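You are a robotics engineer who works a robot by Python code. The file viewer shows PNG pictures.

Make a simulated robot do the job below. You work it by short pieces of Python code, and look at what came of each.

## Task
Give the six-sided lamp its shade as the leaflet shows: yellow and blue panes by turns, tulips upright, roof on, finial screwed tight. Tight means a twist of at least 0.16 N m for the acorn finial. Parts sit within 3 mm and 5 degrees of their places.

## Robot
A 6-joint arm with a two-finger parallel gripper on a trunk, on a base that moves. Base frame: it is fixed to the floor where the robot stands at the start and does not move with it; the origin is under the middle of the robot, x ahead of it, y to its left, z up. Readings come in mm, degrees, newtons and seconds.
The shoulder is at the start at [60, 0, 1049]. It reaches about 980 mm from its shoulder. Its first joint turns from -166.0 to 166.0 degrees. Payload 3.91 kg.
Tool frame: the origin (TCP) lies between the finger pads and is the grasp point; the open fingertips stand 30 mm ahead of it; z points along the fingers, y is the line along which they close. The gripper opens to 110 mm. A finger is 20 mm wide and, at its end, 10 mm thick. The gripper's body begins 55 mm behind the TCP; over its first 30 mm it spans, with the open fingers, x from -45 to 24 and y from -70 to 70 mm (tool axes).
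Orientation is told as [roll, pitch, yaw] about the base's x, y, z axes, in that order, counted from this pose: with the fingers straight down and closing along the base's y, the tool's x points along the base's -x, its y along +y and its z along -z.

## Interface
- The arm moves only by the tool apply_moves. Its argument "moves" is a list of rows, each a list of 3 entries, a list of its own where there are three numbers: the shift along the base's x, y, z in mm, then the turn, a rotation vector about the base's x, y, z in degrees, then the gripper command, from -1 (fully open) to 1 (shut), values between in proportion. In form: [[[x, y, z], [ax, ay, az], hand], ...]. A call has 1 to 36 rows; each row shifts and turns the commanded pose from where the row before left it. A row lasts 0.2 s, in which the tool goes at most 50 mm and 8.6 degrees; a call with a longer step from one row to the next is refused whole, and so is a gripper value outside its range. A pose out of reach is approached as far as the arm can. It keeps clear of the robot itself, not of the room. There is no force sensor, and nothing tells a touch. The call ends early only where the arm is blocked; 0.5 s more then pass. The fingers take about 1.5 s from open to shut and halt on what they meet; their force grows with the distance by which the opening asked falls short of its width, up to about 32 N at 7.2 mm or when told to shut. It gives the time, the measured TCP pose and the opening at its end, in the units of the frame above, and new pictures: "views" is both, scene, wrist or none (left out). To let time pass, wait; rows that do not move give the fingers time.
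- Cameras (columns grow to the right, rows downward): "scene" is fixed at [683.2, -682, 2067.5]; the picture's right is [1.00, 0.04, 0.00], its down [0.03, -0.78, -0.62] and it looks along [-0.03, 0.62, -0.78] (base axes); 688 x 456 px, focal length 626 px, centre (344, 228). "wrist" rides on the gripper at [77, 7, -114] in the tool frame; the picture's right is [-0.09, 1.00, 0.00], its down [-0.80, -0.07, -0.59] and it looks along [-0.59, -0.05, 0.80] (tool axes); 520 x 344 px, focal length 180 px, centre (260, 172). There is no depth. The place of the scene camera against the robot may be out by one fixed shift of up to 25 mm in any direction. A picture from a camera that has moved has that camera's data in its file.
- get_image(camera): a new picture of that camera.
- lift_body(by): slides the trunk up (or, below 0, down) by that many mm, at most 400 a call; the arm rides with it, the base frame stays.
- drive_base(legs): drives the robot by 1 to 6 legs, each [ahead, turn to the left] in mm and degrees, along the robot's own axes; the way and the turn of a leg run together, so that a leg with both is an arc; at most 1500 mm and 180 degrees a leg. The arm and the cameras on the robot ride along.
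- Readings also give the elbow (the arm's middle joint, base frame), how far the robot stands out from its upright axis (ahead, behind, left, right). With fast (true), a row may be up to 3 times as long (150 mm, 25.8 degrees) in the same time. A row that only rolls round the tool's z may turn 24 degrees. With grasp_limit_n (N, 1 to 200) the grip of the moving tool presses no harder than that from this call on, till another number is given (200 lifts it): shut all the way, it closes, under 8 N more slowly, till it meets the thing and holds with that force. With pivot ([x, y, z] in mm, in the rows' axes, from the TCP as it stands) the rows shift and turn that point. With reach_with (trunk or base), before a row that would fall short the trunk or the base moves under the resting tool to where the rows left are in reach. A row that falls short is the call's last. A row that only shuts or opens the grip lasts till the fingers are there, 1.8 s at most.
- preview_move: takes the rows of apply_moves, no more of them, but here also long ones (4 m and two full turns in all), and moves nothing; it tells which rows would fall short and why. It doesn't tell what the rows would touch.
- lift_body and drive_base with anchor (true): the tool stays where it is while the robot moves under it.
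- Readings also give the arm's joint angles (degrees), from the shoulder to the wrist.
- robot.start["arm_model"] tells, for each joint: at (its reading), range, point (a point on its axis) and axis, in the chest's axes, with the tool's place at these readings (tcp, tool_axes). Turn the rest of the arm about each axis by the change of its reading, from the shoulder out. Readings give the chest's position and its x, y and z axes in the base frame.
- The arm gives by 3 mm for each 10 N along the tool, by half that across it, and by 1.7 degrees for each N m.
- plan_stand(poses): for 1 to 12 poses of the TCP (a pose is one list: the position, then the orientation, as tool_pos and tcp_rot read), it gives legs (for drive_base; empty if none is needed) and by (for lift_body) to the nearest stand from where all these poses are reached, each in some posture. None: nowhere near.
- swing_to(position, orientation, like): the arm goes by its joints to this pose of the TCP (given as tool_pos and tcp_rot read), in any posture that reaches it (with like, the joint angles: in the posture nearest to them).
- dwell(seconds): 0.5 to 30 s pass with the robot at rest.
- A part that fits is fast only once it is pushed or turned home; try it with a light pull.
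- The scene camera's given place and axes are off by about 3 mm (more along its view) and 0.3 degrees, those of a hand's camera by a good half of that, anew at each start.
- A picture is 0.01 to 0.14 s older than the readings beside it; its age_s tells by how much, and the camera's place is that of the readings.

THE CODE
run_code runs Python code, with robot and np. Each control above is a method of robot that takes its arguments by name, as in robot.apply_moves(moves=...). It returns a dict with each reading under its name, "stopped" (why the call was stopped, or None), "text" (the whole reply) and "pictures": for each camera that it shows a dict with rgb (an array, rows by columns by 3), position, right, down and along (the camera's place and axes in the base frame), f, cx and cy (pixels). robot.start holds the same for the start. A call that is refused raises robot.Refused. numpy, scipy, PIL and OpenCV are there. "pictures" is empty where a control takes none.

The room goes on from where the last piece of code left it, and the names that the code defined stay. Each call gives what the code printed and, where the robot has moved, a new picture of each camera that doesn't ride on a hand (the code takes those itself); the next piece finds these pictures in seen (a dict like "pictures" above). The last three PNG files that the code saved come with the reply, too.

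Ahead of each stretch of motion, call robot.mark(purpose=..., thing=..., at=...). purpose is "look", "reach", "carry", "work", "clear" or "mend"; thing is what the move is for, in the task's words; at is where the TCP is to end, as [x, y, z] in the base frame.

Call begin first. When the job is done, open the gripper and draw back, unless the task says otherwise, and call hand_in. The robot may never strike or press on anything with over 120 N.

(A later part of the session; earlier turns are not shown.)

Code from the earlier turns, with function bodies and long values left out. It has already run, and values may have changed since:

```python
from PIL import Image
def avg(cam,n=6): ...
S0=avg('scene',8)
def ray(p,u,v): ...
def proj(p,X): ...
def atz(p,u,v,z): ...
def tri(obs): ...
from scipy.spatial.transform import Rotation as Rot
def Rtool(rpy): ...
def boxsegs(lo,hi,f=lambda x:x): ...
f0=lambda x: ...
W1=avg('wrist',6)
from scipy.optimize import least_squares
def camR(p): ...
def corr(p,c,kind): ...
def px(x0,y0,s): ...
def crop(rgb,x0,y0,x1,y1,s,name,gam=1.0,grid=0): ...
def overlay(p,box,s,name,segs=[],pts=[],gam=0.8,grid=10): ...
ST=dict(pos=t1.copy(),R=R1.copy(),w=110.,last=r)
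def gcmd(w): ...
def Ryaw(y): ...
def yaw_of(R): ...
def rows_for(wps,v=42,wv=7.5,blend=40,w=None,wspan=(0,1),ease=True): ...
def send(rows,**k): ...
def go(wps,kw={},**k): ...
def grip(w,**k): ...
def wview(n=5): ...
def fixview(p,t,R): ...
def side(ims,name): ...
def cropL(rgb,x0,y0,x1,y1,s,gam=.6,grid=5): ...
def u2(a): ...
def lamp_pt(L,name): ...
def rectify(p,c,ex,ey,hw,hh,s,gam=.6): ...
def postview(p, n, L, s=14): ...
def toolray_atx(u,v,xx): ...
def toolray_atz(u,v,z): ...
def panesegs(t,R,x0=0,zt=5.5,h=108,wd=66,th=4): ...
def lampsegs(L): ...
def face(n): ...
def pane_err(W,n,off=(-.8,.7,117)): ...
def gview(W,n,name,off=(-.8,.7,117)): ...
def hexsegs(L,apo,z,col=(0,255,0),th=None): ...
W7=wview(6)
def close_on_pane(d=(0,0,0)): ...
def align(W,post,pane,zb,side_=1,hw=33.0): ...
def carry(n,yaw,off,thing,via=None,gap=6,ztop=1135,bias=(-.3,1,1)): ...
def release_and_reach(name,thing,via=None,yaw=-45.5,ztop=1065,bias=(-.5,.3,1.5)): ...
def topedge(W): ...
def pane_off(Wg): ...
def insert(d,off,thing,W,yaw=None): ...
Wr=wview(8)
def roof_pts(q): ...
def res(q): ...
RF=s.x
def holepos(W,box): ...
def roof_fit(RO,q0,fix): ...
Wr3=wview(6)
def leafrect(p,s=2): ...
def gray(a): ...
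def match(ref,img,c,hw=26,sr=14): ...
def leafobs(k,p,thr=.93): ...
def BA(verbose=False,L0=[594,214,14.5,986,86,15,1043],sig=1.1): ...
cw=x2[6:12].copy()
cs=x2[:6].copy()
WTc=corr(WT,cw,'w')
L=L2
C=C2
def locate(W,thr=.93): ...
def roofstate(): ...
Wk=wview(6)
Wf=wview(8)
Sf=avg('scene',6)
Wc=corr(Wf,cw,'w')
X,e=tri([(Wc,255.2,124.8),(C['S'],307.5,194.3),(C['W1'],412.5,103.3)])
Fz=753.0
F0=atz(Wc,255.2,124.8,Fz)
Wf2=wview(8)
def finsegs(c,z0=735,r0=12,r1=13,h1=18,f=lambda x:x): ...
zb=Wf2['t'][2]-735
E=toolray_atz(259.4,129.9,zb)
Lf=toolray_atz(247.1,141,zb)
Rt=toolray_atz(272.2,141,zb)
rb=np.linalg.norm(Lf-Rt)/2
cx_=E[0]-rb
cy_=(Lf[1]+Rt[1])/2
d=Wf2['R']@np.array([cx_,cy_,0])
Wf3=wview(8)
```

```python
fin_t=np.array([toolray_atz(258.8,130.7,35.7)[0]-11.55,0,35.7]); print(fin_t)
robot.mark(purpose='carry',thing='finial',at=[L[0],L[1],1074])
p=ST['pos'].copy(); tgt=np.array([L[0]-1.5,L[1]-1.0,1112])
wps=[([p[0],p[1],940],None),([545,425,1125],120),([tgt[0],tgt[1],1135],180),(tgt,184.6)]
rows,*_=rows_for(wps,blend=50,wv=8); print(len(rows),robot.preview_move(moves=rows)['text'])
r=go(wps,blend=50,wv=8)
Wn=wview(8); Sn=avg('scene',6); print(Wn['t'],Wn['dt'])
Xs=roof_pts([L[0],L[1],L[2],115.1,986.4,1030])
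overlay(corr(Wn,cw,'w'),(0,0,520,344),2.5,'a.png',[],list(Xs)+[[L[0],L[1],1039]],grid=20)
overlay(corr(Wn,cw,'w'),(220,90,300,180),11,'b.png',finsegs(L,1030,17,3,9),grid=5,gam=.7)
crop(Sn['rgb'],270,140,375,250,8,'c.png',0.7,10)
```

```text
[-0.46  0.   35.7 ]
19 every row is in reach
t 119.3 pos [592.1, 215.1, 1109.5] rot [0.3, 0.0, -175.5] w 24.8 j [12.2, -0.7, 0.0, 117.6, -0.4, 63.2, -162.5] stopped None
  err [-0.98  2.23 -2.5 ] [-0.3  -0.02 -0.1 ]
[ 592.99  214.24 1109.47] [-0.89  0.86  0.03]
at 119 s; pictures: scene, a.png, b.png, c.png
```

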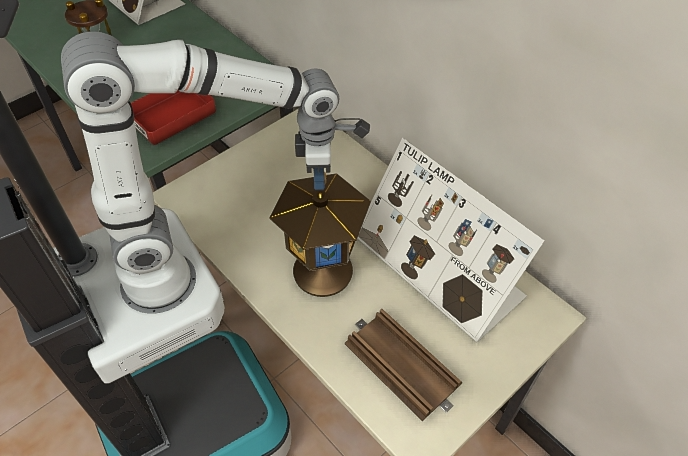

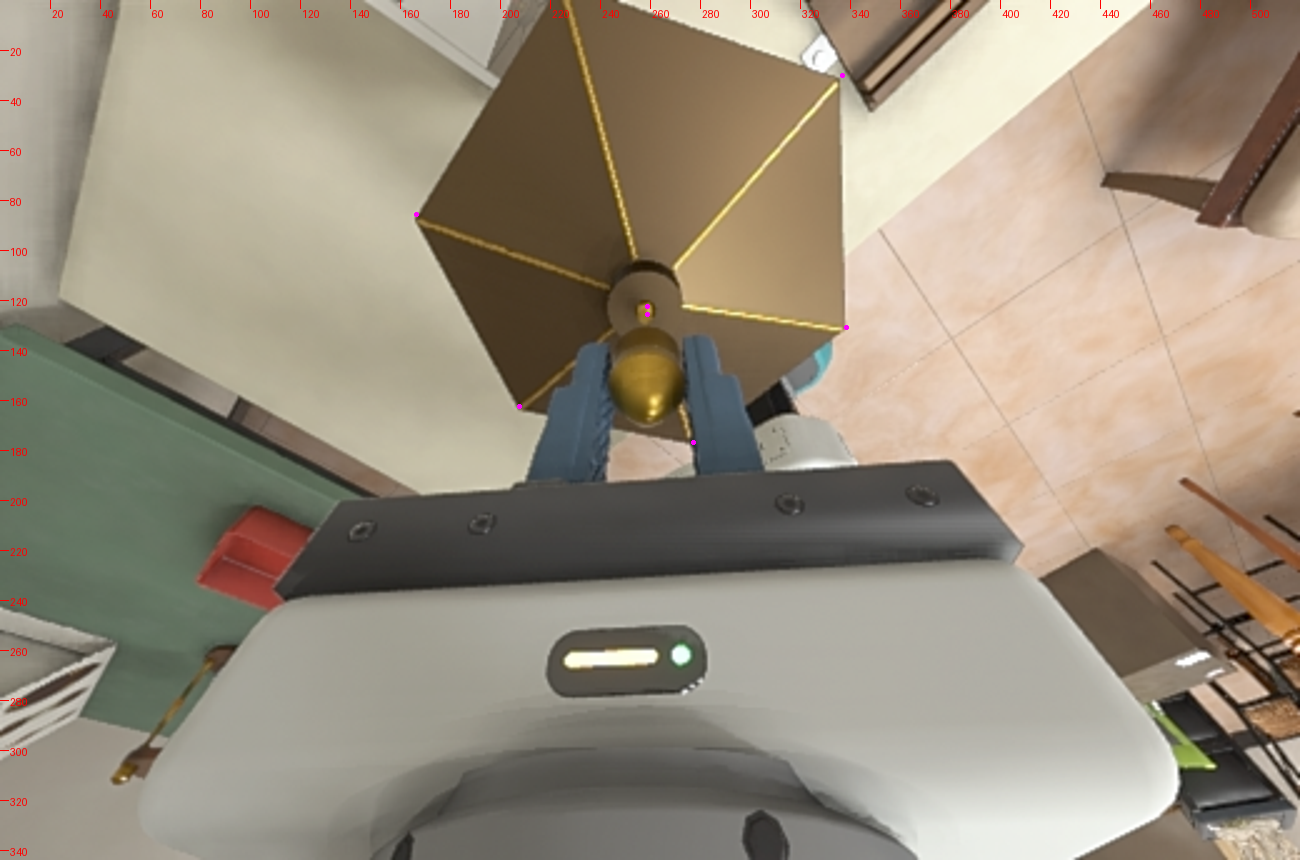

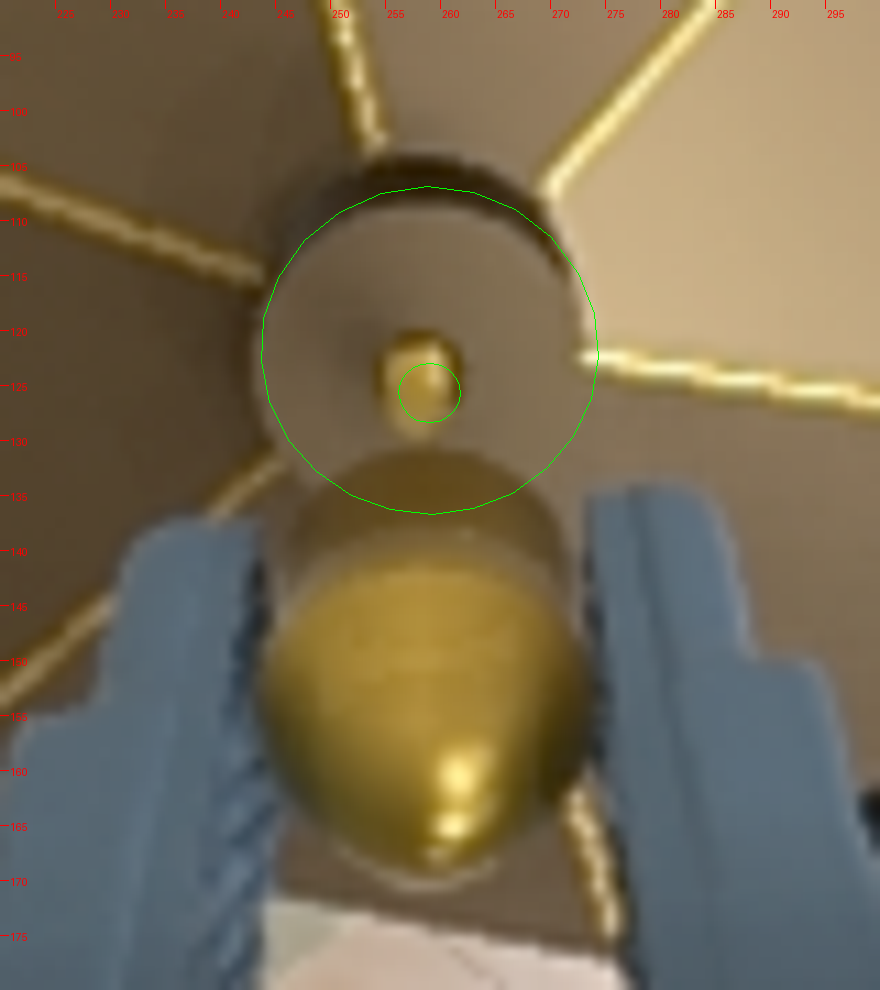

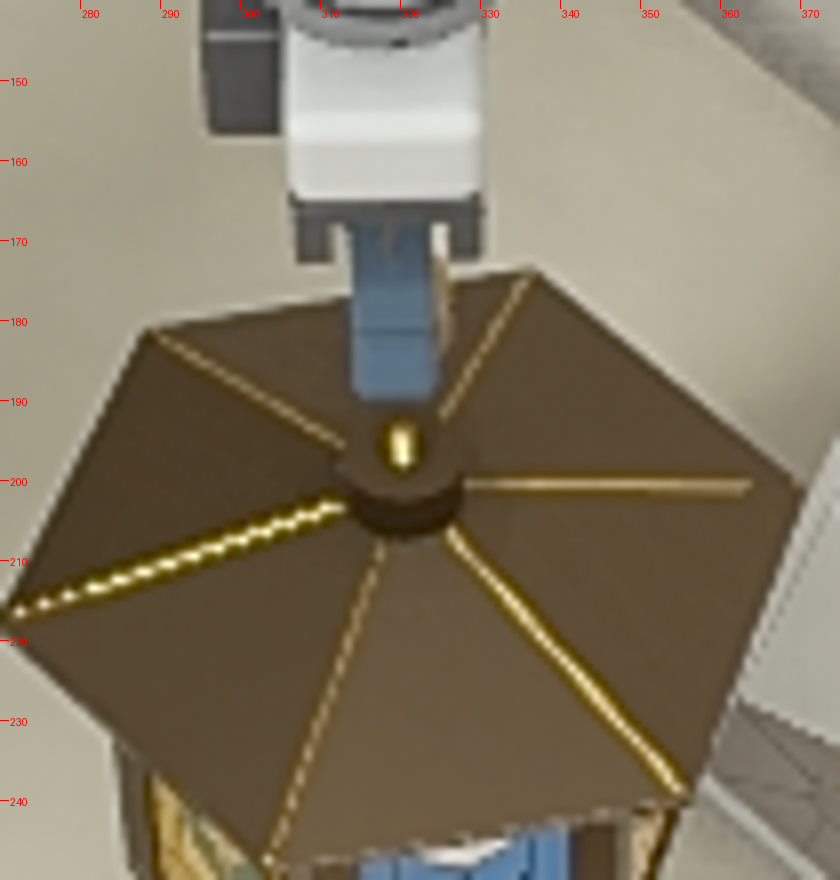

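```python
from scipy.ndimage import map_coordinates
def samp(img,uv): return np.stack([map_coordinates(img[...,k].astype(float),[uv[:,1]-.5,uv[:,0]-.5],order=3,mode='nearest') for k in range(3)],1)
def usable(uv,w):
    u,v=uv
    if not(6<u<514 and 6<v<178): return False
    hw=26+w*.62+(v-130)*.35
    return not(v>124 and abs(u-259)<hw)
def roof_meas(p,c,th,zk,w):
    M=[]; s=np.linspace(-4,4,33)
    for k in range(6):
        a=th+60*k
        for kind,A,B,ts in (('rib',c+17*u2(a)+[0,0,zk-15.3],c+115*u2(a)+[0,0,zk-43.0],np.linspace(.08,.92,14)),('edge',c+115.1*u2(a)+[0,0,zk-43.6],c+115.1*u2(a+60)+[0,0,zk-43.6],np.linspace(.1,.9,10))):
            for t in ts:
                X=A+(B-A)*t; uv=proj(p,X)
                if not usable(uv,w): continue
                e=proj(p,X+(B-A)*.01)-uv; e/=np.linalg.norm(e); n=np.array([-e[1],e[0]])
                I=np.mean([samp(p['rgb'],uv+s[:,None]*n+j*e) for j in(-1,0,1)],0)
                if kind=='rib':
                    g=I[:,0]+I[:,1]-1.5*I[:,2]; g=g-np.maximum(g[:4].mean(),g[-4:].mean()); 
                    if g.max()<25: continue
                    g=np.clip(g-.3*g.max(),0,None); o=(g@s)/g.sum()
                else:
                    g=np.abs(np.gradient(I.mean(1))); 
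                    if g.max()<4: continue
                    g=np.clip(g-.5*g.max(),0,None); o=(g@s)/g.sum()
                M.append((kind,k,t,uv+o*n,n))
    return M
def roof_locate(W,w,zk=1030,c=None,th=None,ribz=(15.3,43.0),fitrib=None,quiet=False):
    """moves the roof model (3 shifts, yaw) to fit the picture; returns the knob's top centre in the tool frame"""
    p=corr(W,cw,'w'); c=np.array([L[0],L[1],0]) if c is None else np.array([c[0],c[1],0]); th=L[2] if th is None else th; z=np.zeros(4)
    for it in range(3):
        M=roof_meas(p,c+[z[0],z[1],0],th+z[3],zk+z[2],w)
        def res(z):
            cc=c+[z[0],z[1],zk+z[2]]; out=[]
            for kind,k,t,uv,n in M:
                a=th+z[3]+60*k
                A,B=(cc+17*u2(a)-[0,0,ribz[0]],cc+115*u2(a)-[0,0,ribz[1]]) if kind=='rib' else (cc+115.1*u2(a)-[0,0,43.6],cc+115.1*u2(a+60)-[0,0,43.6])
                out.append((proj(p,A+(B-A)*t)-uv)@n/(.15 if kind=='rib' else .3))
            return np.r_[out,z[:3]/3]
        s=least_squares(res,z,loss='soft_l1'); z=s.x
    K=c+[z[0],z[1],zk+z[2]]; Kt=W['R'].T@(K-W['t'])
    if not quiet: print('n',len(M),'shift',z,'rms',np.sqrt(np.mean(s.fun**2)).round(2),'knob in tool',Kt,'px',proj(p,K))
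    return K,Kt,th+z[3]
roof_locate(Wr,62,791.6,RF[:2],14.66); print('true px 258.0,127.3')
roof_locate(Wr3,56,791.6,[438.9,600.4],14.0); print('true px 258.6,141.45')
roof_locate(Wk,52); print('true px ~260.6,154.7')
K,Kt,th_=roof_locate(Wn,25); print('true px ~258.0,123.7')
```

```text
n 69 shift [0.04 0.04 1.35 0.01] rms 1.44 knob in tool [-2.72 -1.59 75.78] px [257.94 127.69]
true px 258.0,127.3
n 71 shift [-0.35 -0.12  0.61  0.19] rms 0.82 knob in tool [-0.06 -0.56 36.62] px [258.4  141.73]
true px 258.6,141.45
n 73 shift [-0.68  0.54  2.74  0.4 ] rms 0.91 knob in tool [-0.06  1.15 12.61] px [260.28 155.12]
true px ~260.6,154.7
n 91 shift [-1.24  0.57  0.76  0.29] rms 0.72 knob in tool [ 0.33 -0.61 78.71] px [258.57 123.96]
true px ~258.0,123.7
at 119 s; pictures: none, as the robot has not moved
```

```python
r=go([(ST['pos']+[-.5,.6,-8],None),(ST['pos']+[-.5,.6,-31.5],None)],v=9,blend=3)
Wn=wview(8); K,Kt,th_=roof_locate(Wn,25); print('need tool shift',Kt-fin_t,'world',Wn['R']@(Kt-fin_t))
Sn=avg('scene',6)
side([cropL(Wn['rgb'],225,105,295,180,10,.7),cropL(Sn['rgb'],300,170,340,215,16,.7)],'a.png')
```

```text
t 120.6 pos [593.3, 215.1, 1080.1] rot [0.3, 0.0, -175.6] w 24.8 j [12.1, 1.3, 0.0, 120.4, -0.4, 58.4, -162.2] stopped None
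  err [ 0.72  1.63 -0.4 ] [-0.3  -0.02 -0.2 ]
n 89 shift [-1.11 -0.13  1.81  0.31] rms 0.91 knob in tool [-0.88  0.64 48.33] px [259.77 136.88]
need tool shift [-0.42  0.64 12.63] world [ -0.38  -0.73 -12.62]
at 121 s; pictures: scene, a.png
```

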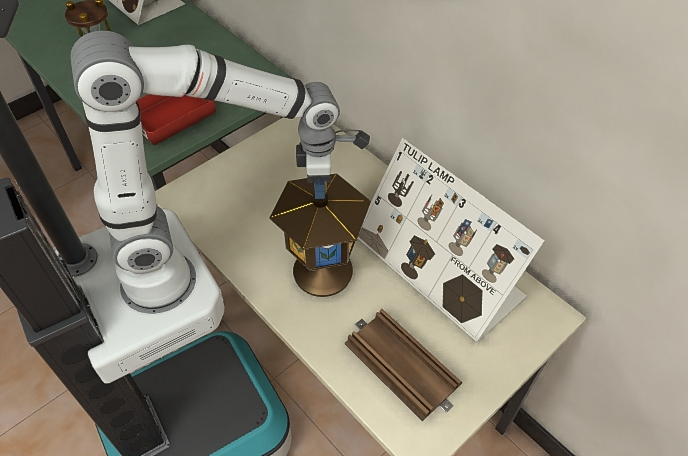

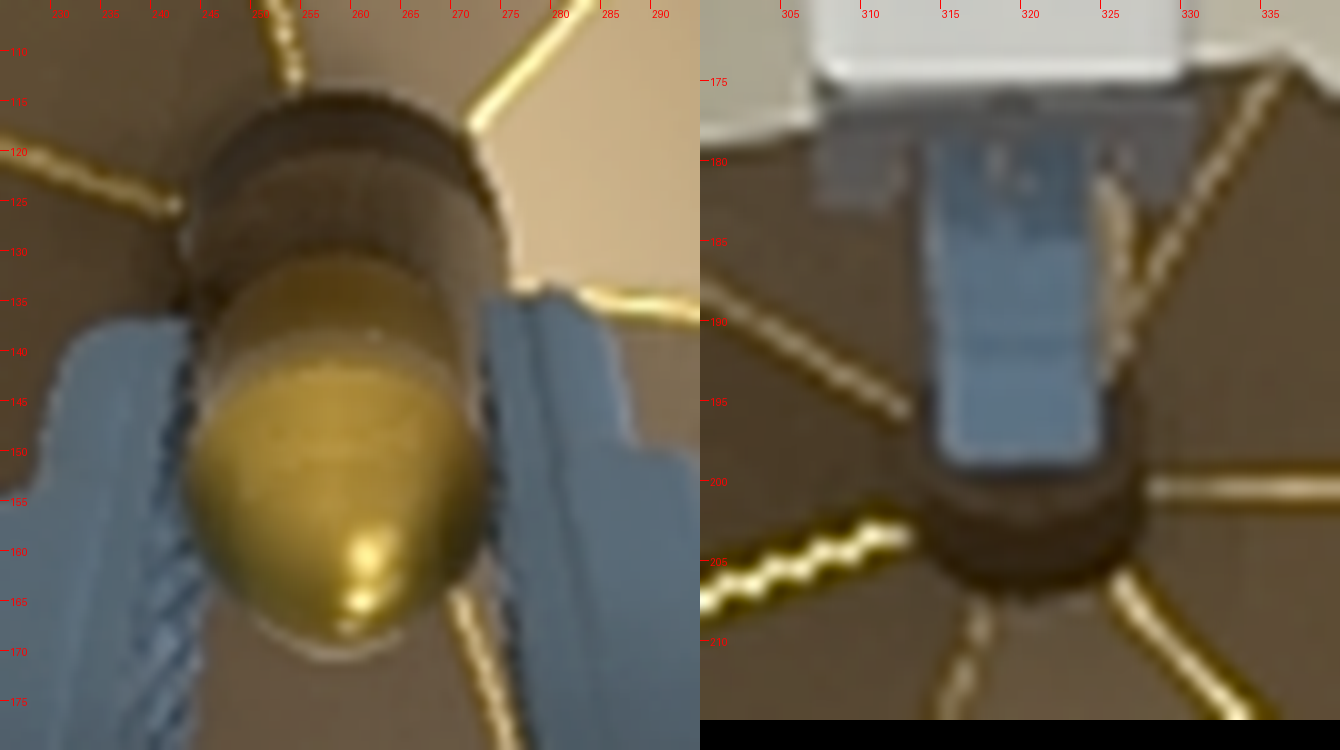

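```python
def finstate(name=None):
    W=wview(8); K,Kt,th_=roof_locate(W,25,quiet=True)
    g=W['rgb'][124:140,256:262].astype(float).mean(1); 
    print('knob in tool',Kt,'roof yaw',round(th_,2),'z read',round(W['t'][2],1),'lag',(W['t']-ST['pos']),'yaw lag',round((yaw_of(W['R'])-yaw_of(ST['R'])+180)%360-180,2))
    return W,Kt
print('lag before',Wn['t']-ST['pos'])
r=go([(ST['pos']+[-.3,-.5,-1.5],None),(ST['pos']+[-.3,-.5,-7],None)],v=2.5,blend=.5)
Wn2,Kt=finstate()
side([cropL(Wn['rgb'],225,105,295,180,10,.7),cropL(Wn2['rgb'],225,105,295,180,10,.7)],'a.png')
```

```text
lag before [ 1.77  1.22 -0.36]
t 122.0 pos [593.0, 214.2, 1072.1] rot [0.3, 0.0, -175.6] w 24.8 j [12.3, 1.7, 0.0, 121.2, -0.4, 57.2, -162.4] stopped None
  err [ 0.72  1.23 -1.4 ] [-0.3  -0.02 -0.2 ]
knob in tool [-0.57 -0.   41.19] roof yaw 14.92 z read 1072.4 lag [ 1.91  0.75 -1.08] yaw lag -0.16
at 122 s; pictures: scene, a.png
```

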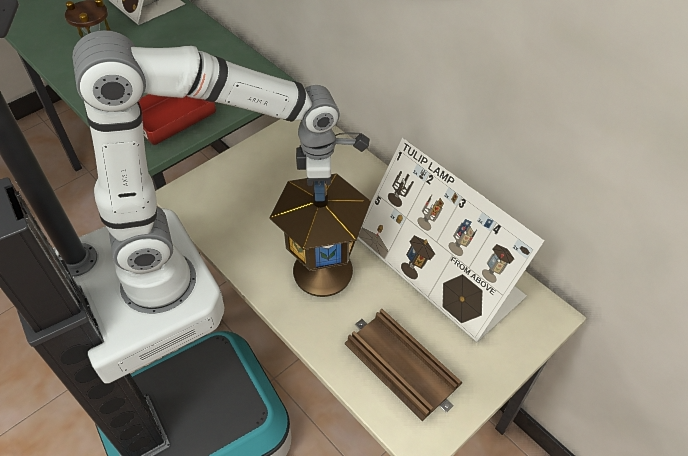

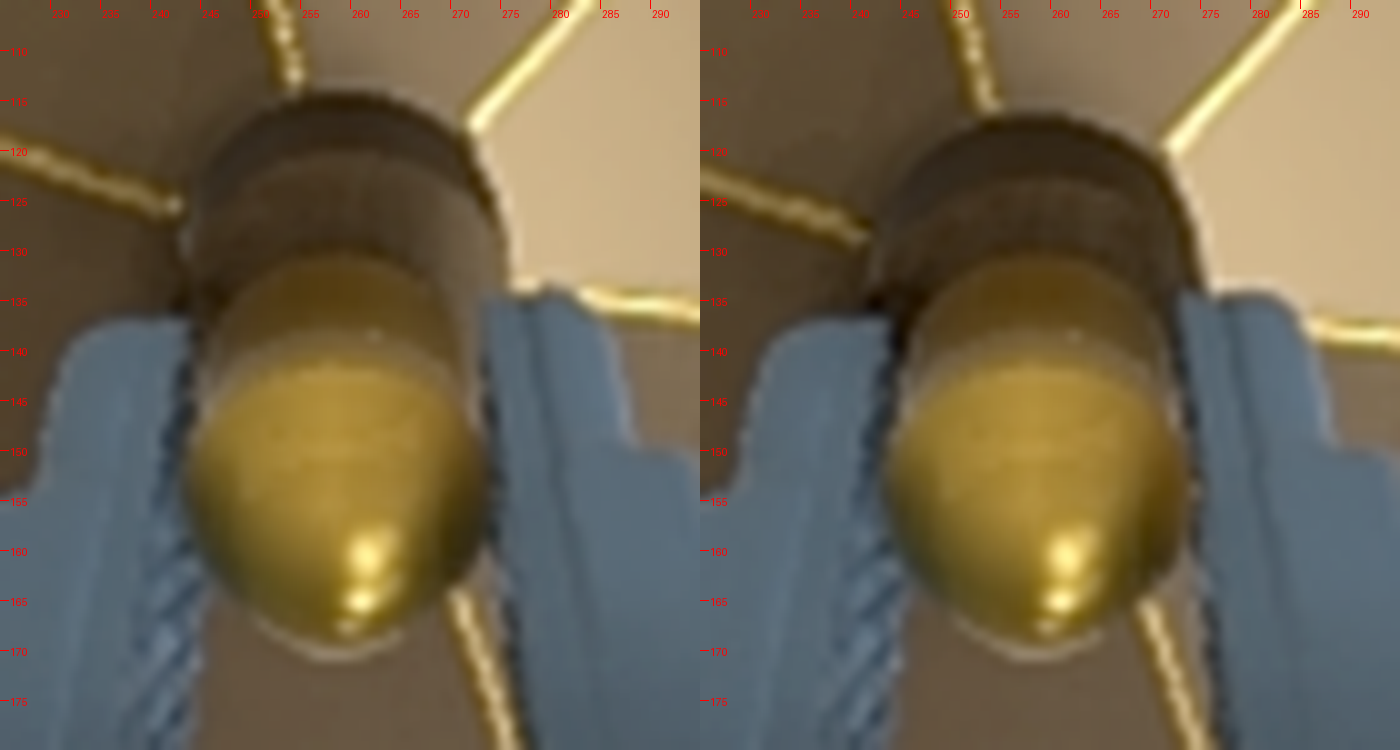

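```python
r=go([(ST['pos']+[0,0,-3],None)],v=2,ease=False)
Wn3,Kt=finstate()
side([cropL(Wn2['rgb'],225,105,295,180,10,.7),cropL(Wn3['rgb'],225,105,295,180,10,.7)],'a.png')
```

```text
t 122.7 pos [593.4, 214.8, 1070.2] rot [0.2, -0.1, -175.6] w 24.8 j [12.3, 1.8, 0.0, 121.5, -0.2, 56.8, -162.6] stopped None
  err [ 1.12  1.83 -0.3 ] [-0.21  0.08 -0.2 ]
knob in tool [ 0.14  0.01 38.7 ] roof yaw 14.92 z read 1070.1 lag [ 1.81  1.06 -0.39] yaw lag -0.15
at 123 s; pictures: scene, a.png
```

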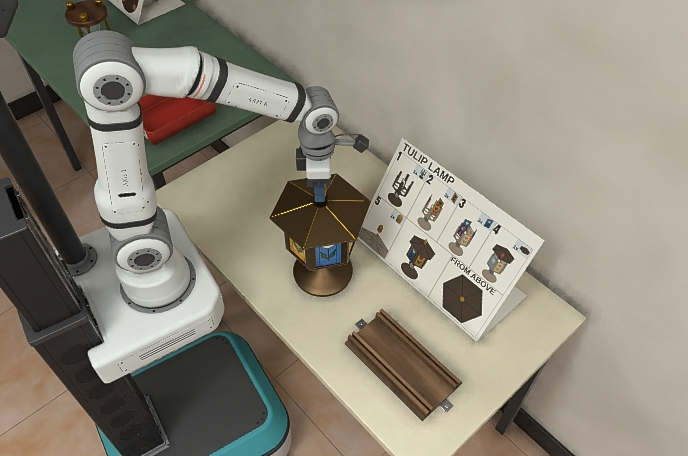

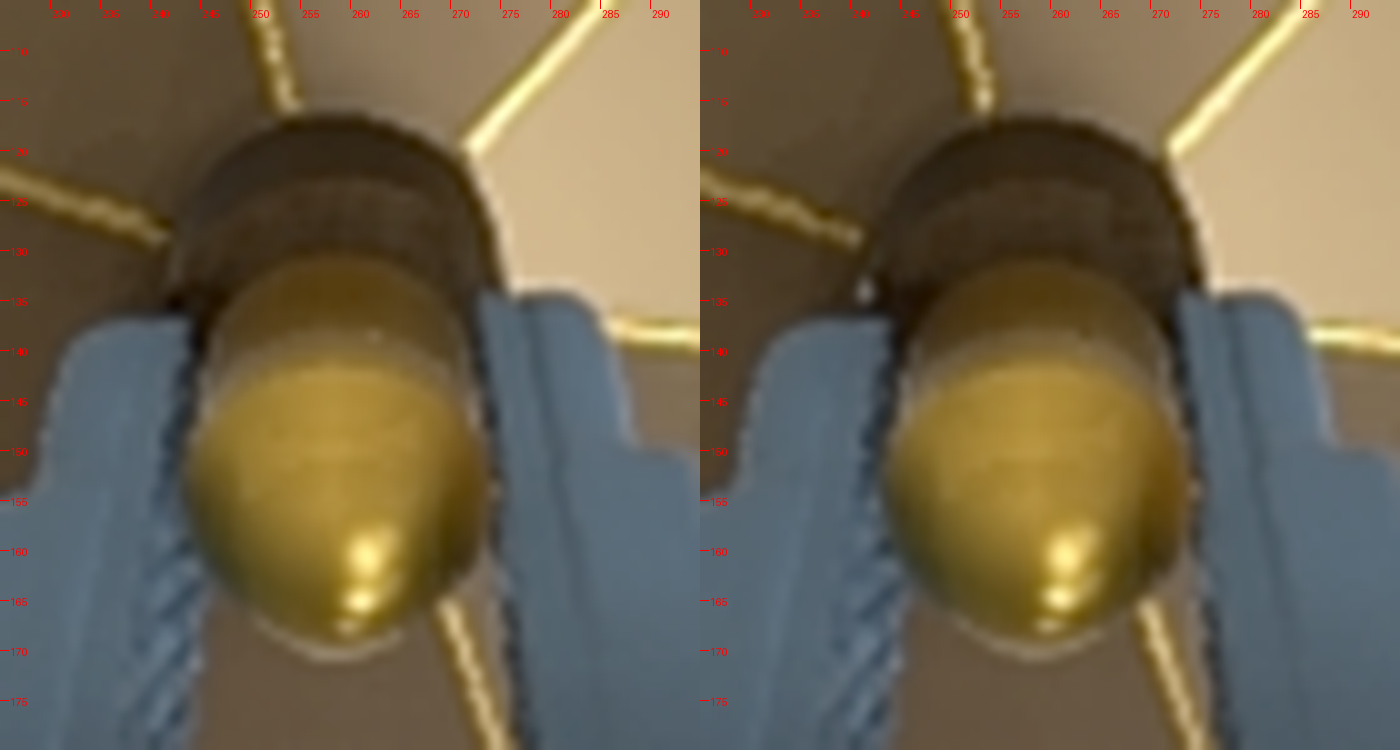

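```python
robot.mark(purpose='work',thing='finial',at=[L[0],L[1],1066])
YAW=[184.6]
def turn(deg,dz=0,step=20,w=None,**k):
    n=int(np.ceil(abs(deg)/step)); g=gcmd(ST['w'] if w is None else w)
    rows=([[[0,0,dz],[0,0,float(np.sign(deg)*min(4,abs(deg)/2))],g]] if dz else []); rest=deg-(rows[0][1][2] if dz else 0)
    rows+=[[[0,0,0],[0,0,rest/n],g] for i in range(n)]
    r=send(rows,**k); YAW[0]+=deg; ST['R']=Ryaw(YAW[0]); ST['pos']=ST['pos']+[0,0,dz]
    if w is not None: ST['w']=w
    return r
def lamp_shift():
    S=avg('scene',3); a=S['rgb'][250:275,300:350].astype(float); b=Sn['rgb'][250:275,300:350].astype(float); return np.abs(a-b).mean().round(2)
ims=[]
for i in range(2):
    r=turn(-60,dz=-1.5 if i==0 else -.3)
    W,Kt=finstate(); print('  scene diff',lamp_shift()); ims.append(cropL(W['rgb'],225,105,295,180,9,.7))
side(ims,'a.png')
```

```text
t 123.9 pos [593.2, 214.2, 1068.3] rot [0.1, -0.2, 124.6] w 24.8 j [12.5, 2.1, 0.0, 121.6, 0.3, 56.4, -103.3] stopped None
knob in tool [ 1.11  0.29 36.32] roof yaw 14.79 z read 1067.8 lag [ 1.46  0.69 -1.23] yaw lag 0.08
  scene diff 4.36
t 125.2 pos [595.2, 215.6, 1068.5] rot [0.2, 0.0, 64.5] w 24.8 j [12.4, 2.2, 0.0, 121.5, 0.1, 56.5, -42.9] stopped None
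knob in tool [ 1.11 -0.4  36.23] roof yaw 14.82 z read 1067.9 lag [ 1.33  2.34 -0.78] yaw lag -0.07
  scene diff 5.97
at 125 s; pictures: scene, a.png
```

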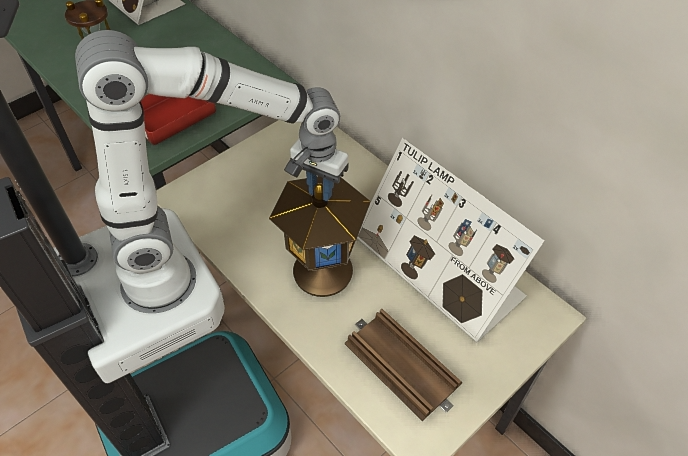

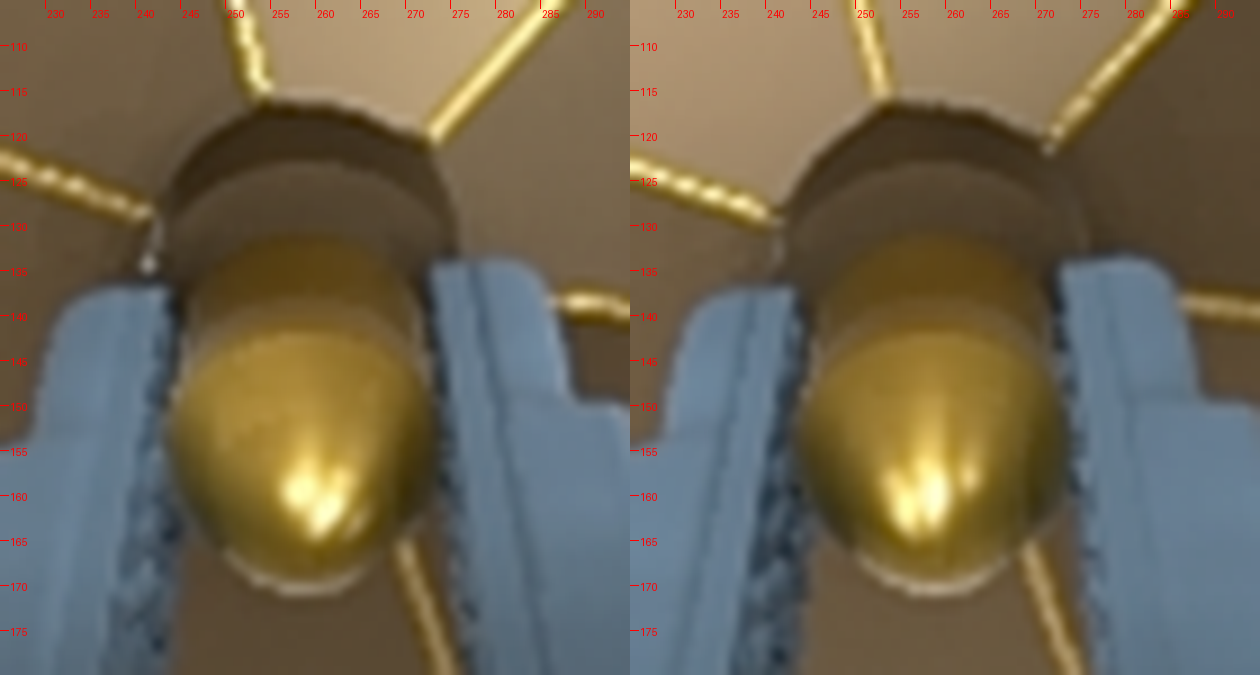

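```python
S_=avg('scene',8)
side([cropL(Sf['rgb'],303,175,338,215,18,.6),cropL(S_['rgb'],303,175,338,215,18,.6)],'a.png')
side([cropL(Sn['rgb'],275,225,365,300,7,.7),cropL(S_['rgb'],275,225,365,300,7,.7)],'b.png')
overlay(corr(S_,cs,'s'),(303,175,338,215),18,'c.png',finsegs(L,1030,11.6,12.5,23)+finsegs(L,1030,17,17,-16),gam=.5,grid=5)
```

```text
at 125 s; pictures: a.png, b.png, c.png
```

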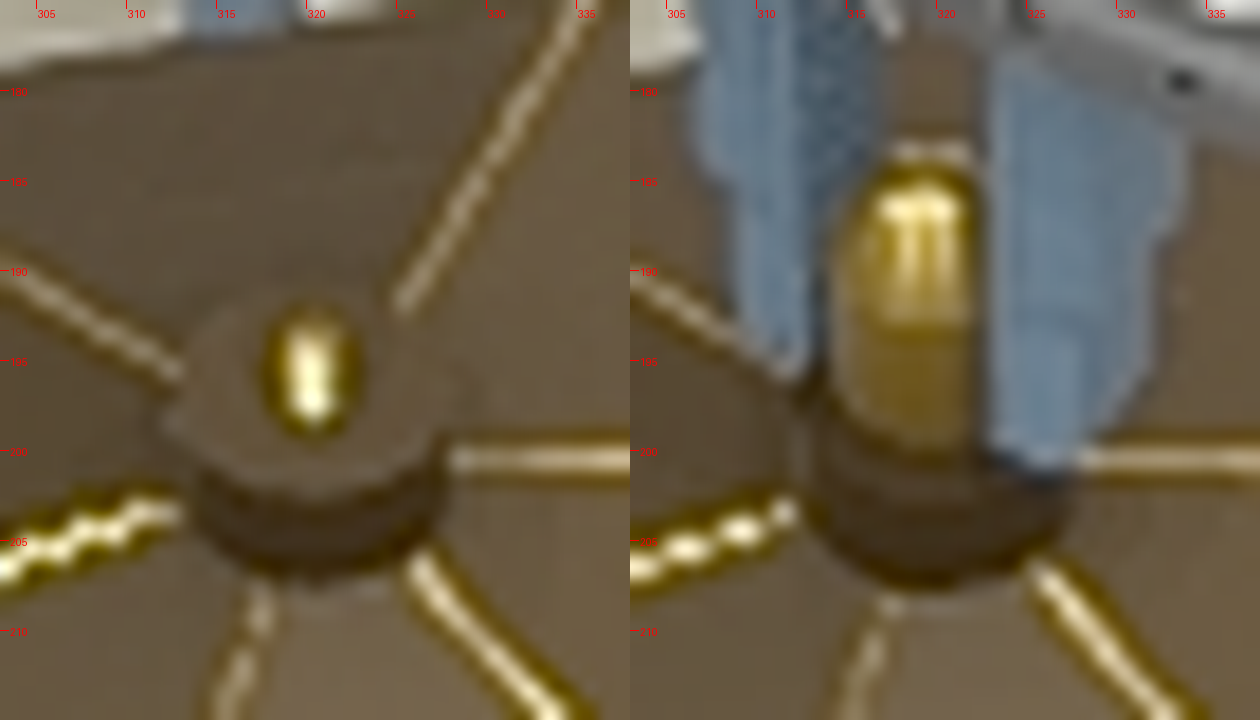

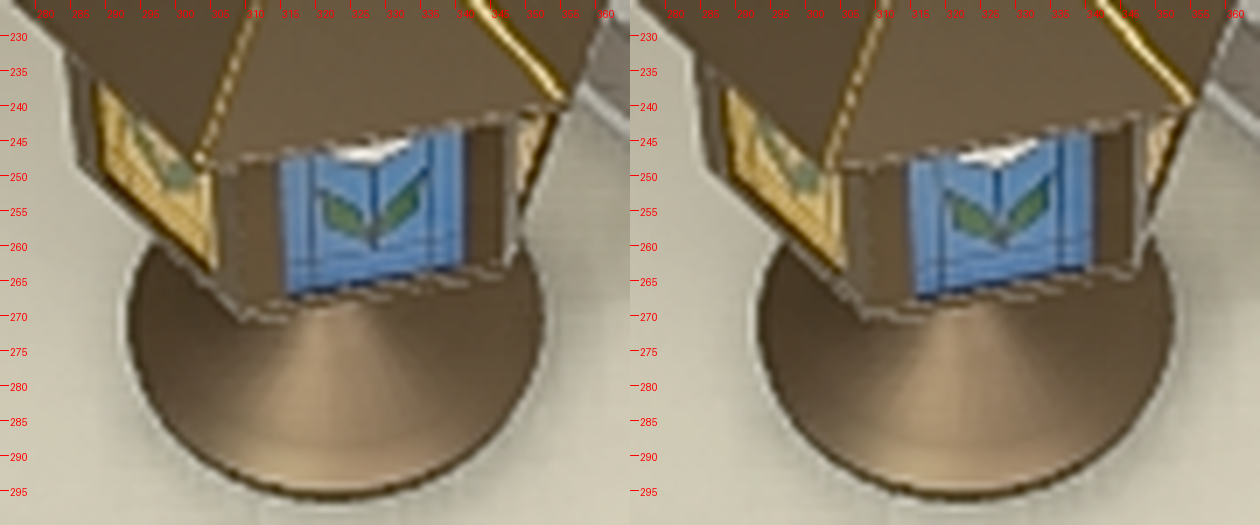

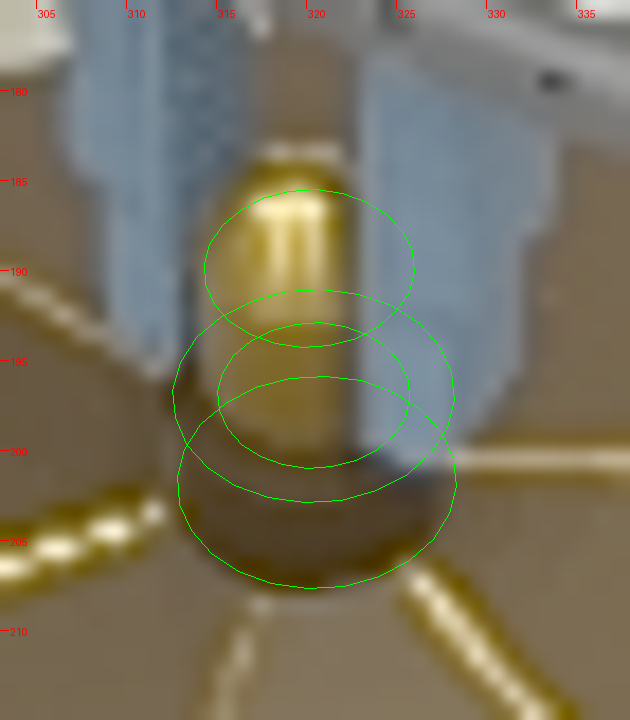

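```python
PIV=np.array([.9,0,0.])
def turn(deg,d=(0,0,0),step=18,w=None,piv=True,**k):
    n=int(np.ceil(abs(deg)/step)); g=gcmd(ST['w'] if w is None else w); rows=[]; d=np.array(d,float); tot=np.zeros(3)
    for i in range(n):
        sh=d/min(n,2)*(i<2)
        if piv: sh=sh+Ryaw(YAW[0]+deg*i/n)@PIV-Ryaw(YAW[0]+deg*(i+1)/n)@PIV
        rows.append([sh.round(3).tolist(),[0,0,deg/n],g]); tot+=sh
    r=send(rows,fast=abs(deg/n)>8.5,**k); YAW[0]+=deg; ST['R']=Ryaw(YAW[0]); ST['pos']=ST['pos']+tot
    if w is not None: ST['w']=w
    return r
def lamp_pose():
    """roof centre and yaw from the scene camera, against the picture before the finial came"""
    out=[]
    for S in (Sf,avg('scene',4)):
        p=corr(S,cs,'s'); g=S['rgb']; M=[]; s=np.linspace(-3,3,25); c=np.array([L[0],L[1],986.4])
        for k in (2,3,4):
            A=c+115.1*u2(L[2]+60*k);B=c+115.1*u2(L[2]+60*k+60)
        for k in (3,4,5,0):
            a=L[2]+60*k; A=c+17*u2(a)+[0,0,28.3];B=c+115*u2(a)+[0,0,.6]
            for t in np.linspace(.45,.9,10):
                X=A+(B-A)*t; uv=proj(p,X); e=proj(p,X+(B-A)*.01)-uv; e/=np.linalg.norm(e); n=np.array([-e[1],e[0]])
                I=np.mean([samp(g,uv+s[:,None]*n+j*e) for j in(-1,0,1)],0); q=I[:,0]+I[:,1]-1.2*I[:,2]; q=q-max(q[:3].mean(),q[-3:].mean())
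                if q.max()<15: continue
                q=np.clip(q-.3*q.max(),0,None); M.append((X,uv+n*(q@s)/q.sum(),n))
        f=lambda z:[(proj(p,c+Rot.from_euler('z',z[2],degrees=True).apply(X-c)+[z[0],z[1],0])-uv)@n/.15 for X,uv,n in M]
        out.append(least_squares(f,np.zeros(3),loss='soft_l1').x if len(M)>10 else np.full(3,np.nan))
    return out[1]-out[0]
print(lamp_pose())
ims=[]
for i,dg in enumerate((-50,-50)):
    r=turn(dg,d=(1.0,.6,-2) if i==0 else (0,0,-.3))
    W,Kt=finstate(); print('  lamp moved',lamp_pose()); ims.append(cropL(W['rgb'],225,105,295,180,9,.7))
side(ims,'a.png')
```

```text
[-0.27 -1.13 -0.33]
t 126.2 pos [595.9, 216.1, 1065.7] rot [0.3, -0.2, 14.7] w 24.8 j [12.7, 2.3, 0.0, 121.4, 0.3, 56.0, 6.6] stopped None
knob in tool [ 1.16 -0.79 35.63] roof yaw 14.85 z read 1066.2 lag [ 1.    3.27 -0.52] yaw lag 0.09
  lamp moved [ 0.36 -0.21 -0.3 ]
t 127.2 pos [596.2, 213.3, 1066.9] rot [0.3, 0.1, -35.5] w 24.8 j [12.8, 2.2, 0.0, 121.6, 0.2, 55.9, 56.6] stopped None
knob in tool [ 0.58 -0.86 35.31] roof yaw 14.79 z read 1067.1 lag [2.78 2.8  0.65] yaw lag -0.05
  lamp moved [ 0.09  0.07 -0.18]
at 127 s; pictures: scene, a.png
```

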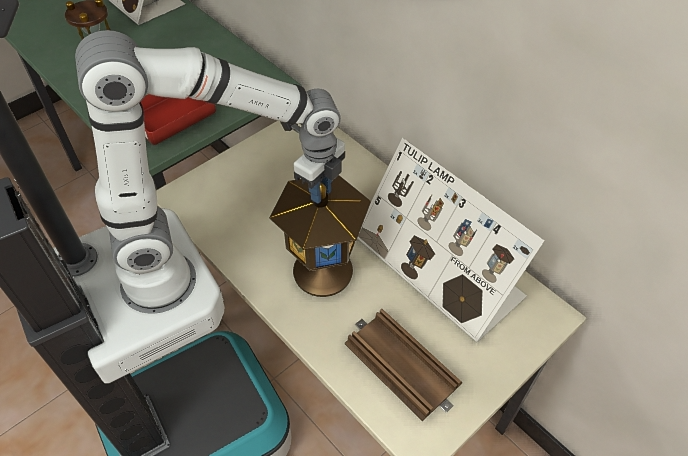

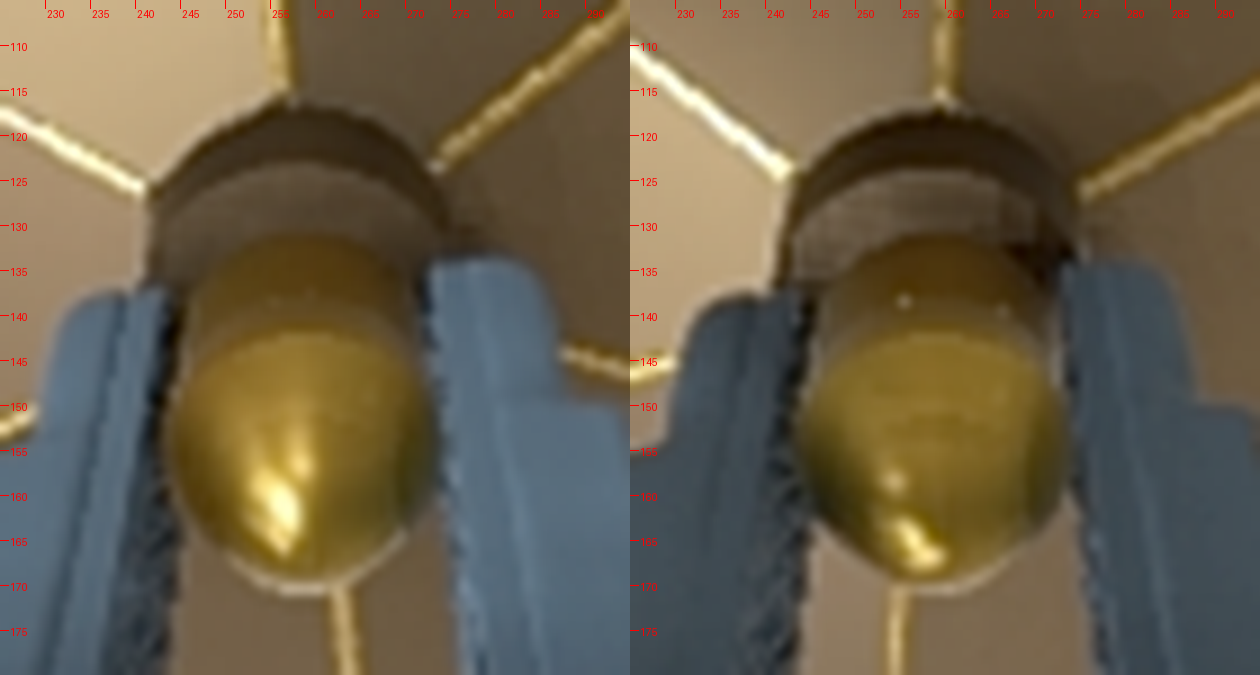

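```python
ims=[]
for i,dg in enumerate((-38,-36,-36)):
    r=turn(dg,d=(0,-.3 if i==0 else 0,-.2))
    W,Kt=finstate(); lp=lamp_pose(); print('  lamp moved',lp); ims.append(cropL(W['rgb'],230,105,290,180,8,.7))
    if abs(lp[2])>1.5: break
side(ims,'a.png')
```

```text
t 128.3 pos [595.1, 212.4, 1068.4] rot [0.3, 0.1, -73.4] w 24.8 j [12.8, 2.1, 0.0, 121.8, 0.1, 55.9, 94.7] stopped None
knob in tool [ 0.27 -0.42 35.11] roof yaw 14.83 z read 1067.0 lag [2.53 1.88 0.76] yaw lag 0.03
  lamp moved [ 0.08  0.08 -0.18]
t 129.1 pos [592.8, 214.1, 1066.8] rot [0.3, -0.1, -109.6] w 24.8 j [12.6, 2.0, 0.0, 121.9, -0.1, 55.9, 131.2] stopped None
knob in tool [ 0.18  0.04 35.12] roof yaw 14.86 z read 1066.8 lag [1.48 1.96 0.82] yaw lag -0.12
  lamp moved [ 0.08  0.08 -0.18]
t 129.9 pos [593.9, 215.0, 1066.0] rot [0.1, -0.2, -145.4] w 24.8 j [12.4, 2.2, 0.0, 121.8, -0.2, 56.2, 167.2] stopped None
knob in tool [ 0.35  0.4  35.24] roof yaw 14.72 z read 1066.2 lag [2.46 2.16 0.42] yaw lag -0.01
  lamp moved [ 0.19  0.08 -0.2 ]
at 130 s; pictures: scene, a.png
```

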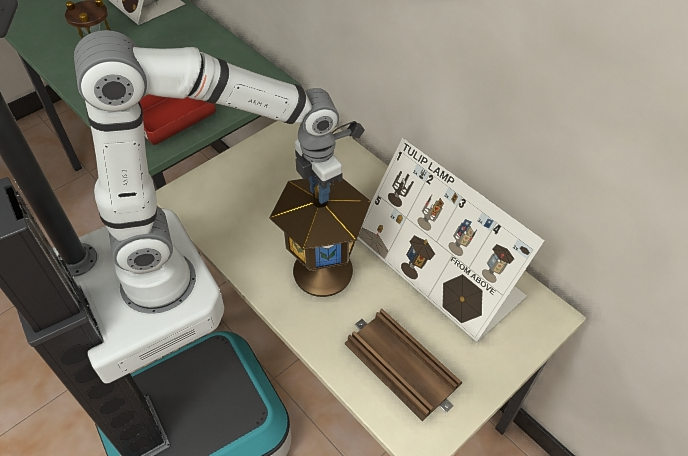

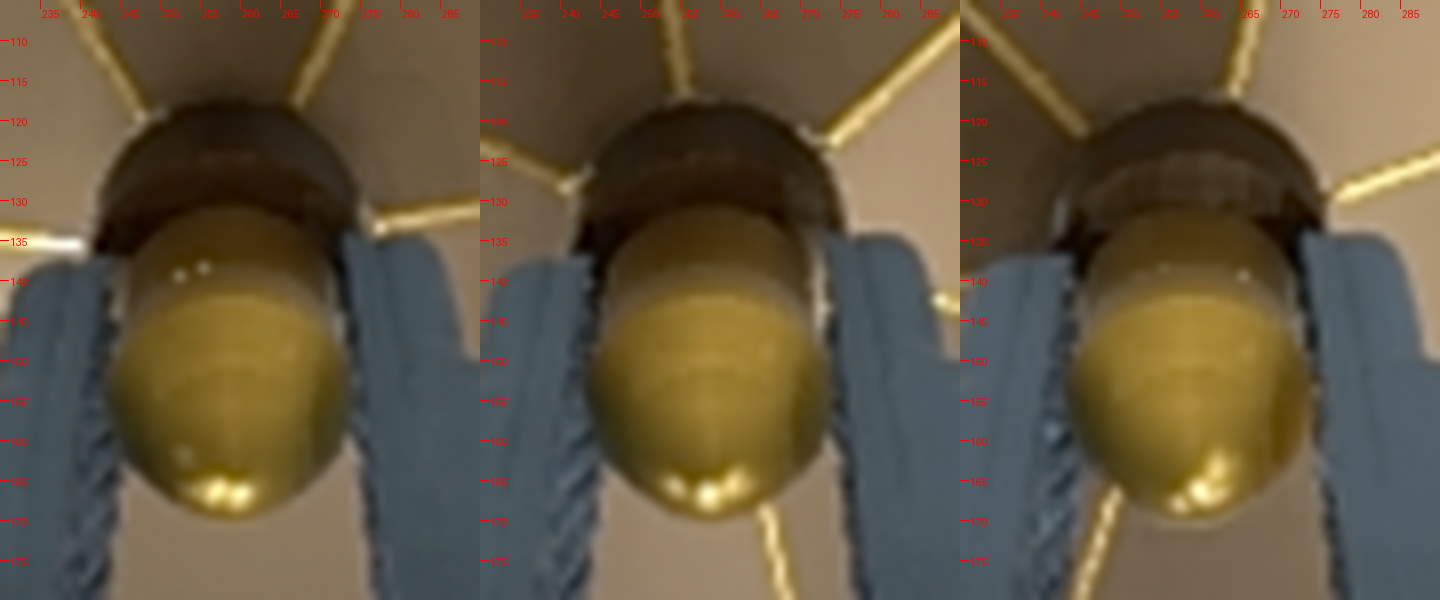

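```python
print(ST['pos'],YAW)
def rewind(to=184.6,xy=None,dz=1.5,F=14):
    d=np.array([0,0,dz]) if xy is None else np.r_[np.array(xy)-ST['pos'][:2],dz]
    g=gcmd(38); deg=to-YAW[0]; n=int(np.ceil(deg/23.5))
    rows=[[[0,0,dz],[0,0,0],g],[[0,0,0],[0,0,0],g],[[d[0],d[1],0],[0,0,5],g]]+[[[0,0,0],[0,0,(deg-5)/n],g] for i in range(n)]
    r=send(rows); YAW[0]=to; ST['R']=Ryaw(to); ST['pos']=ST['pos']+d; ST['w']=38
    return r
r=rewind(xy=[592.3,213.0])
W=wview(8); K,Kt,th_=roof_locate(W,38); print('lag',W['t']-ST['pos'],lamp_pose())
side([cropL(Wn3['rgb'],225,105,295,180,9,.7),cropL(W['rgb'],225,105,295,180,9,.7)],'a.png'); Wopen1=W
```

```text
[ 592.15  211.95 1065.8 ] [-145.4]
t 134.2 pos [593.2, 213.2, 1068.1] rot [0.1, 0.1, -175.5] w 38.6 j [12.4, 2.0, 0.0, 121.7, -0.2, 56.3, -162.9] stopped None
n 84 shift [-0.69 -0.33  1.37  0.13] rms 1.62 knob in tool [-0.62 -0.57 36.34] px [258.44 142.43]
lag [2.21 0.09 0.41] [ 0.15  0.09 -0.19]
at 134 s; pictures: scene, a.png
```

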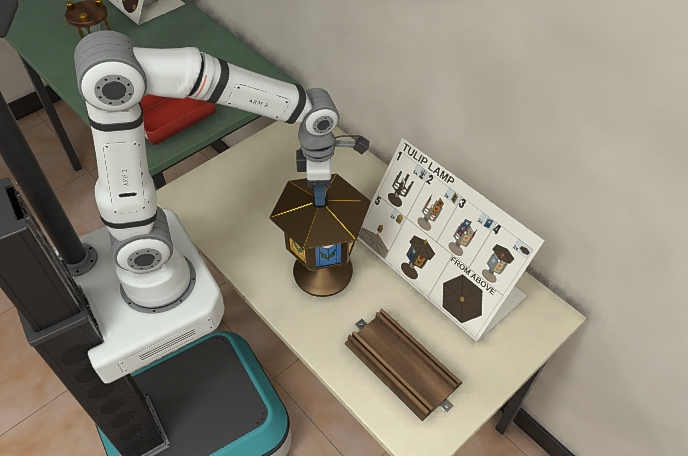

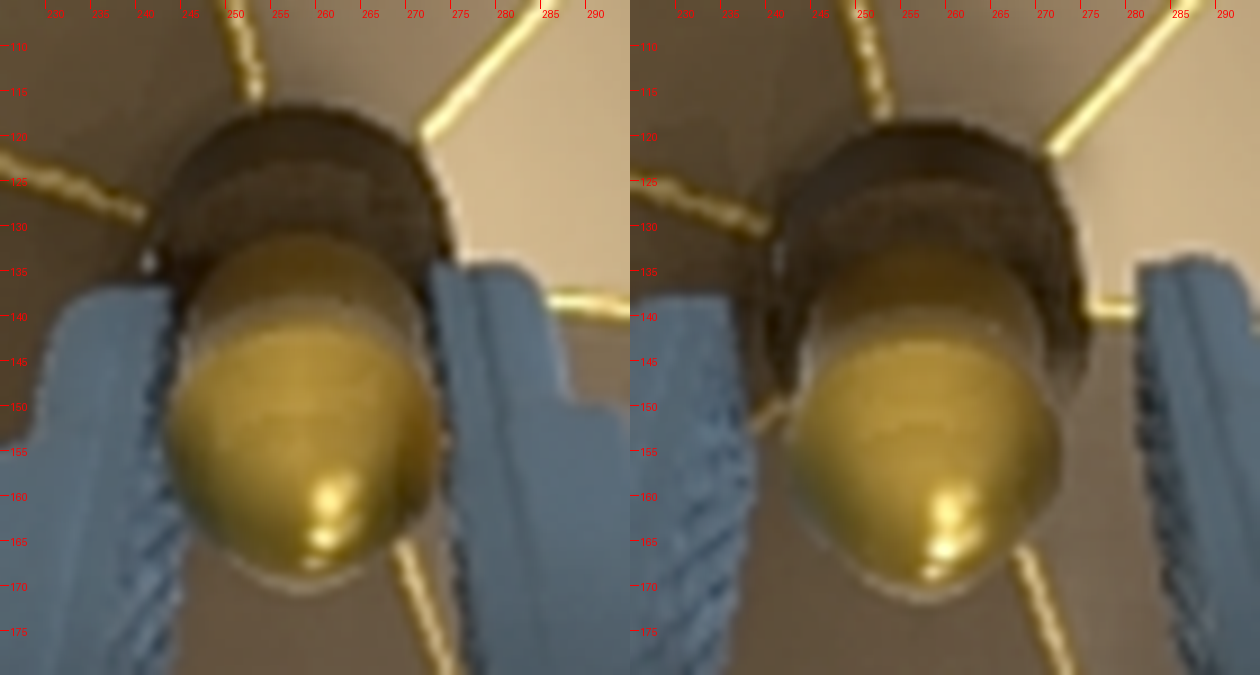

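```python
for gap in (0,1,2,3,4): print(gap,proj(WTc,[-1+17,0,37.3])[1].round(1),proj(WTc,[-1+11.55,0,37.3-gap])[1].round(1))
d=np.array([-.8,.5,0]); ST['pos']=ST['pos']+d; ST['w']=0
r=send([[d.tolist(),[0,0,0],gcmd(32)],[[0,0,0],[0,0,0],1.0]],grasp_limit_n=14)
W,Kt=finstate(); PIV=np.array([.2,0,0])
def stroke(steps,dz0=-1.2):
    ims=[]
    for i,dg in enumerate(steps):
        r=turn(dg,d=(0,0,dz0 if i==0 else -.15))
        W,Kt=finstate(); lp=lamp_pose(); print('  lamp moved',lp); ims.append(cropL(W['rgb'],230,105,290,180,8,.7))
        lag=(yaw_of(W['R'])-yaw_of(ST['R'])+180)%360-180
        if abs(lp[2])>1.5 or lag>.35: break
    side(ims[-3:],'a.png'); return W
W=stroke([-42]*4)
```

```text
0 124.8 130.6
1 124.8 131.1
2 124.8 131.5
3 124.8 132.0
4 124.8 132.5
t 135.5 pos [591.9, 215.3, 1067.3] rot [0.1, 0.1, -175.4] w 24.5 j [12.3, 1.9, 0.0, 121.9, -0.1, 56.1, -162.8] stopped None
knob in tool [ 0.6   0.63 35.81] roof yaw 14.81 z read 1066.9 lag [ 1.5   0.91 -0.42] yaw lag 0.12
t 136.5 pos [592.8, 215.5, 1066.6] rot [0.0, 0.0, 142.6] w 24.5 j [12.2, 2.0, 0.0, 121.8, 0.0, 56.0, -120.8] stopped None
knob in tool [ 0.9   0.65 35.77] roof yaw 14.73 z read 1066.3 lag [1.82 1.19 0.19] yaw lag 0.06
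  lamp moved [ 0.25 -0.02 -0.26]
t 137.5 pos [594.8, 216.2, 1067.6] rot [-0.1, -0.1, 100.9] w 24.5 j [12.2, 2.1, 0.0, 121.7, 0.1, 56.1, -79.0] stopped None
knob in tool [ 1.34  0.14 35.73] roof yaw 14.98 z read 1066.6 lag [2.27 2.22 0.67] yaw lag 0.29
  lamp moved [ 0.29 -0.11 -0.31]
t 138.6 pos [594.4, 215.1, 1066.4] rot [0.1, 0.0, 58.6] w 24.5 j [12.4, 2.2, 0.0, 121.6, 0.1, 56.2, -36.9] stopped None
knob in tool [ 1.17 -0.51 35.51] roof yaw 14.8 z read 1066.2 lag [1.73 1.42 0.37] yaw lag 0.04
  lamp moved [-0.03 -0.49 -0.27]
t 139.6 pos [595.7, 214.6, 1066.5] rot [0.2, -0.6, 16.8] w 24.5 j [12.5, 2.1, 0.0, 121.7, 0.2, 55.6, 4.7] stopped None
knob in tool [ 0.84 -0.87 35.16] roof yaw 14.87 z read 1066.7 lag [3.05 1.61 1.09] yaw lag 0.2
  lamp moved [ 0.36 -0.05 -0.33]
at 140 s; pictures: scene, a.png
```

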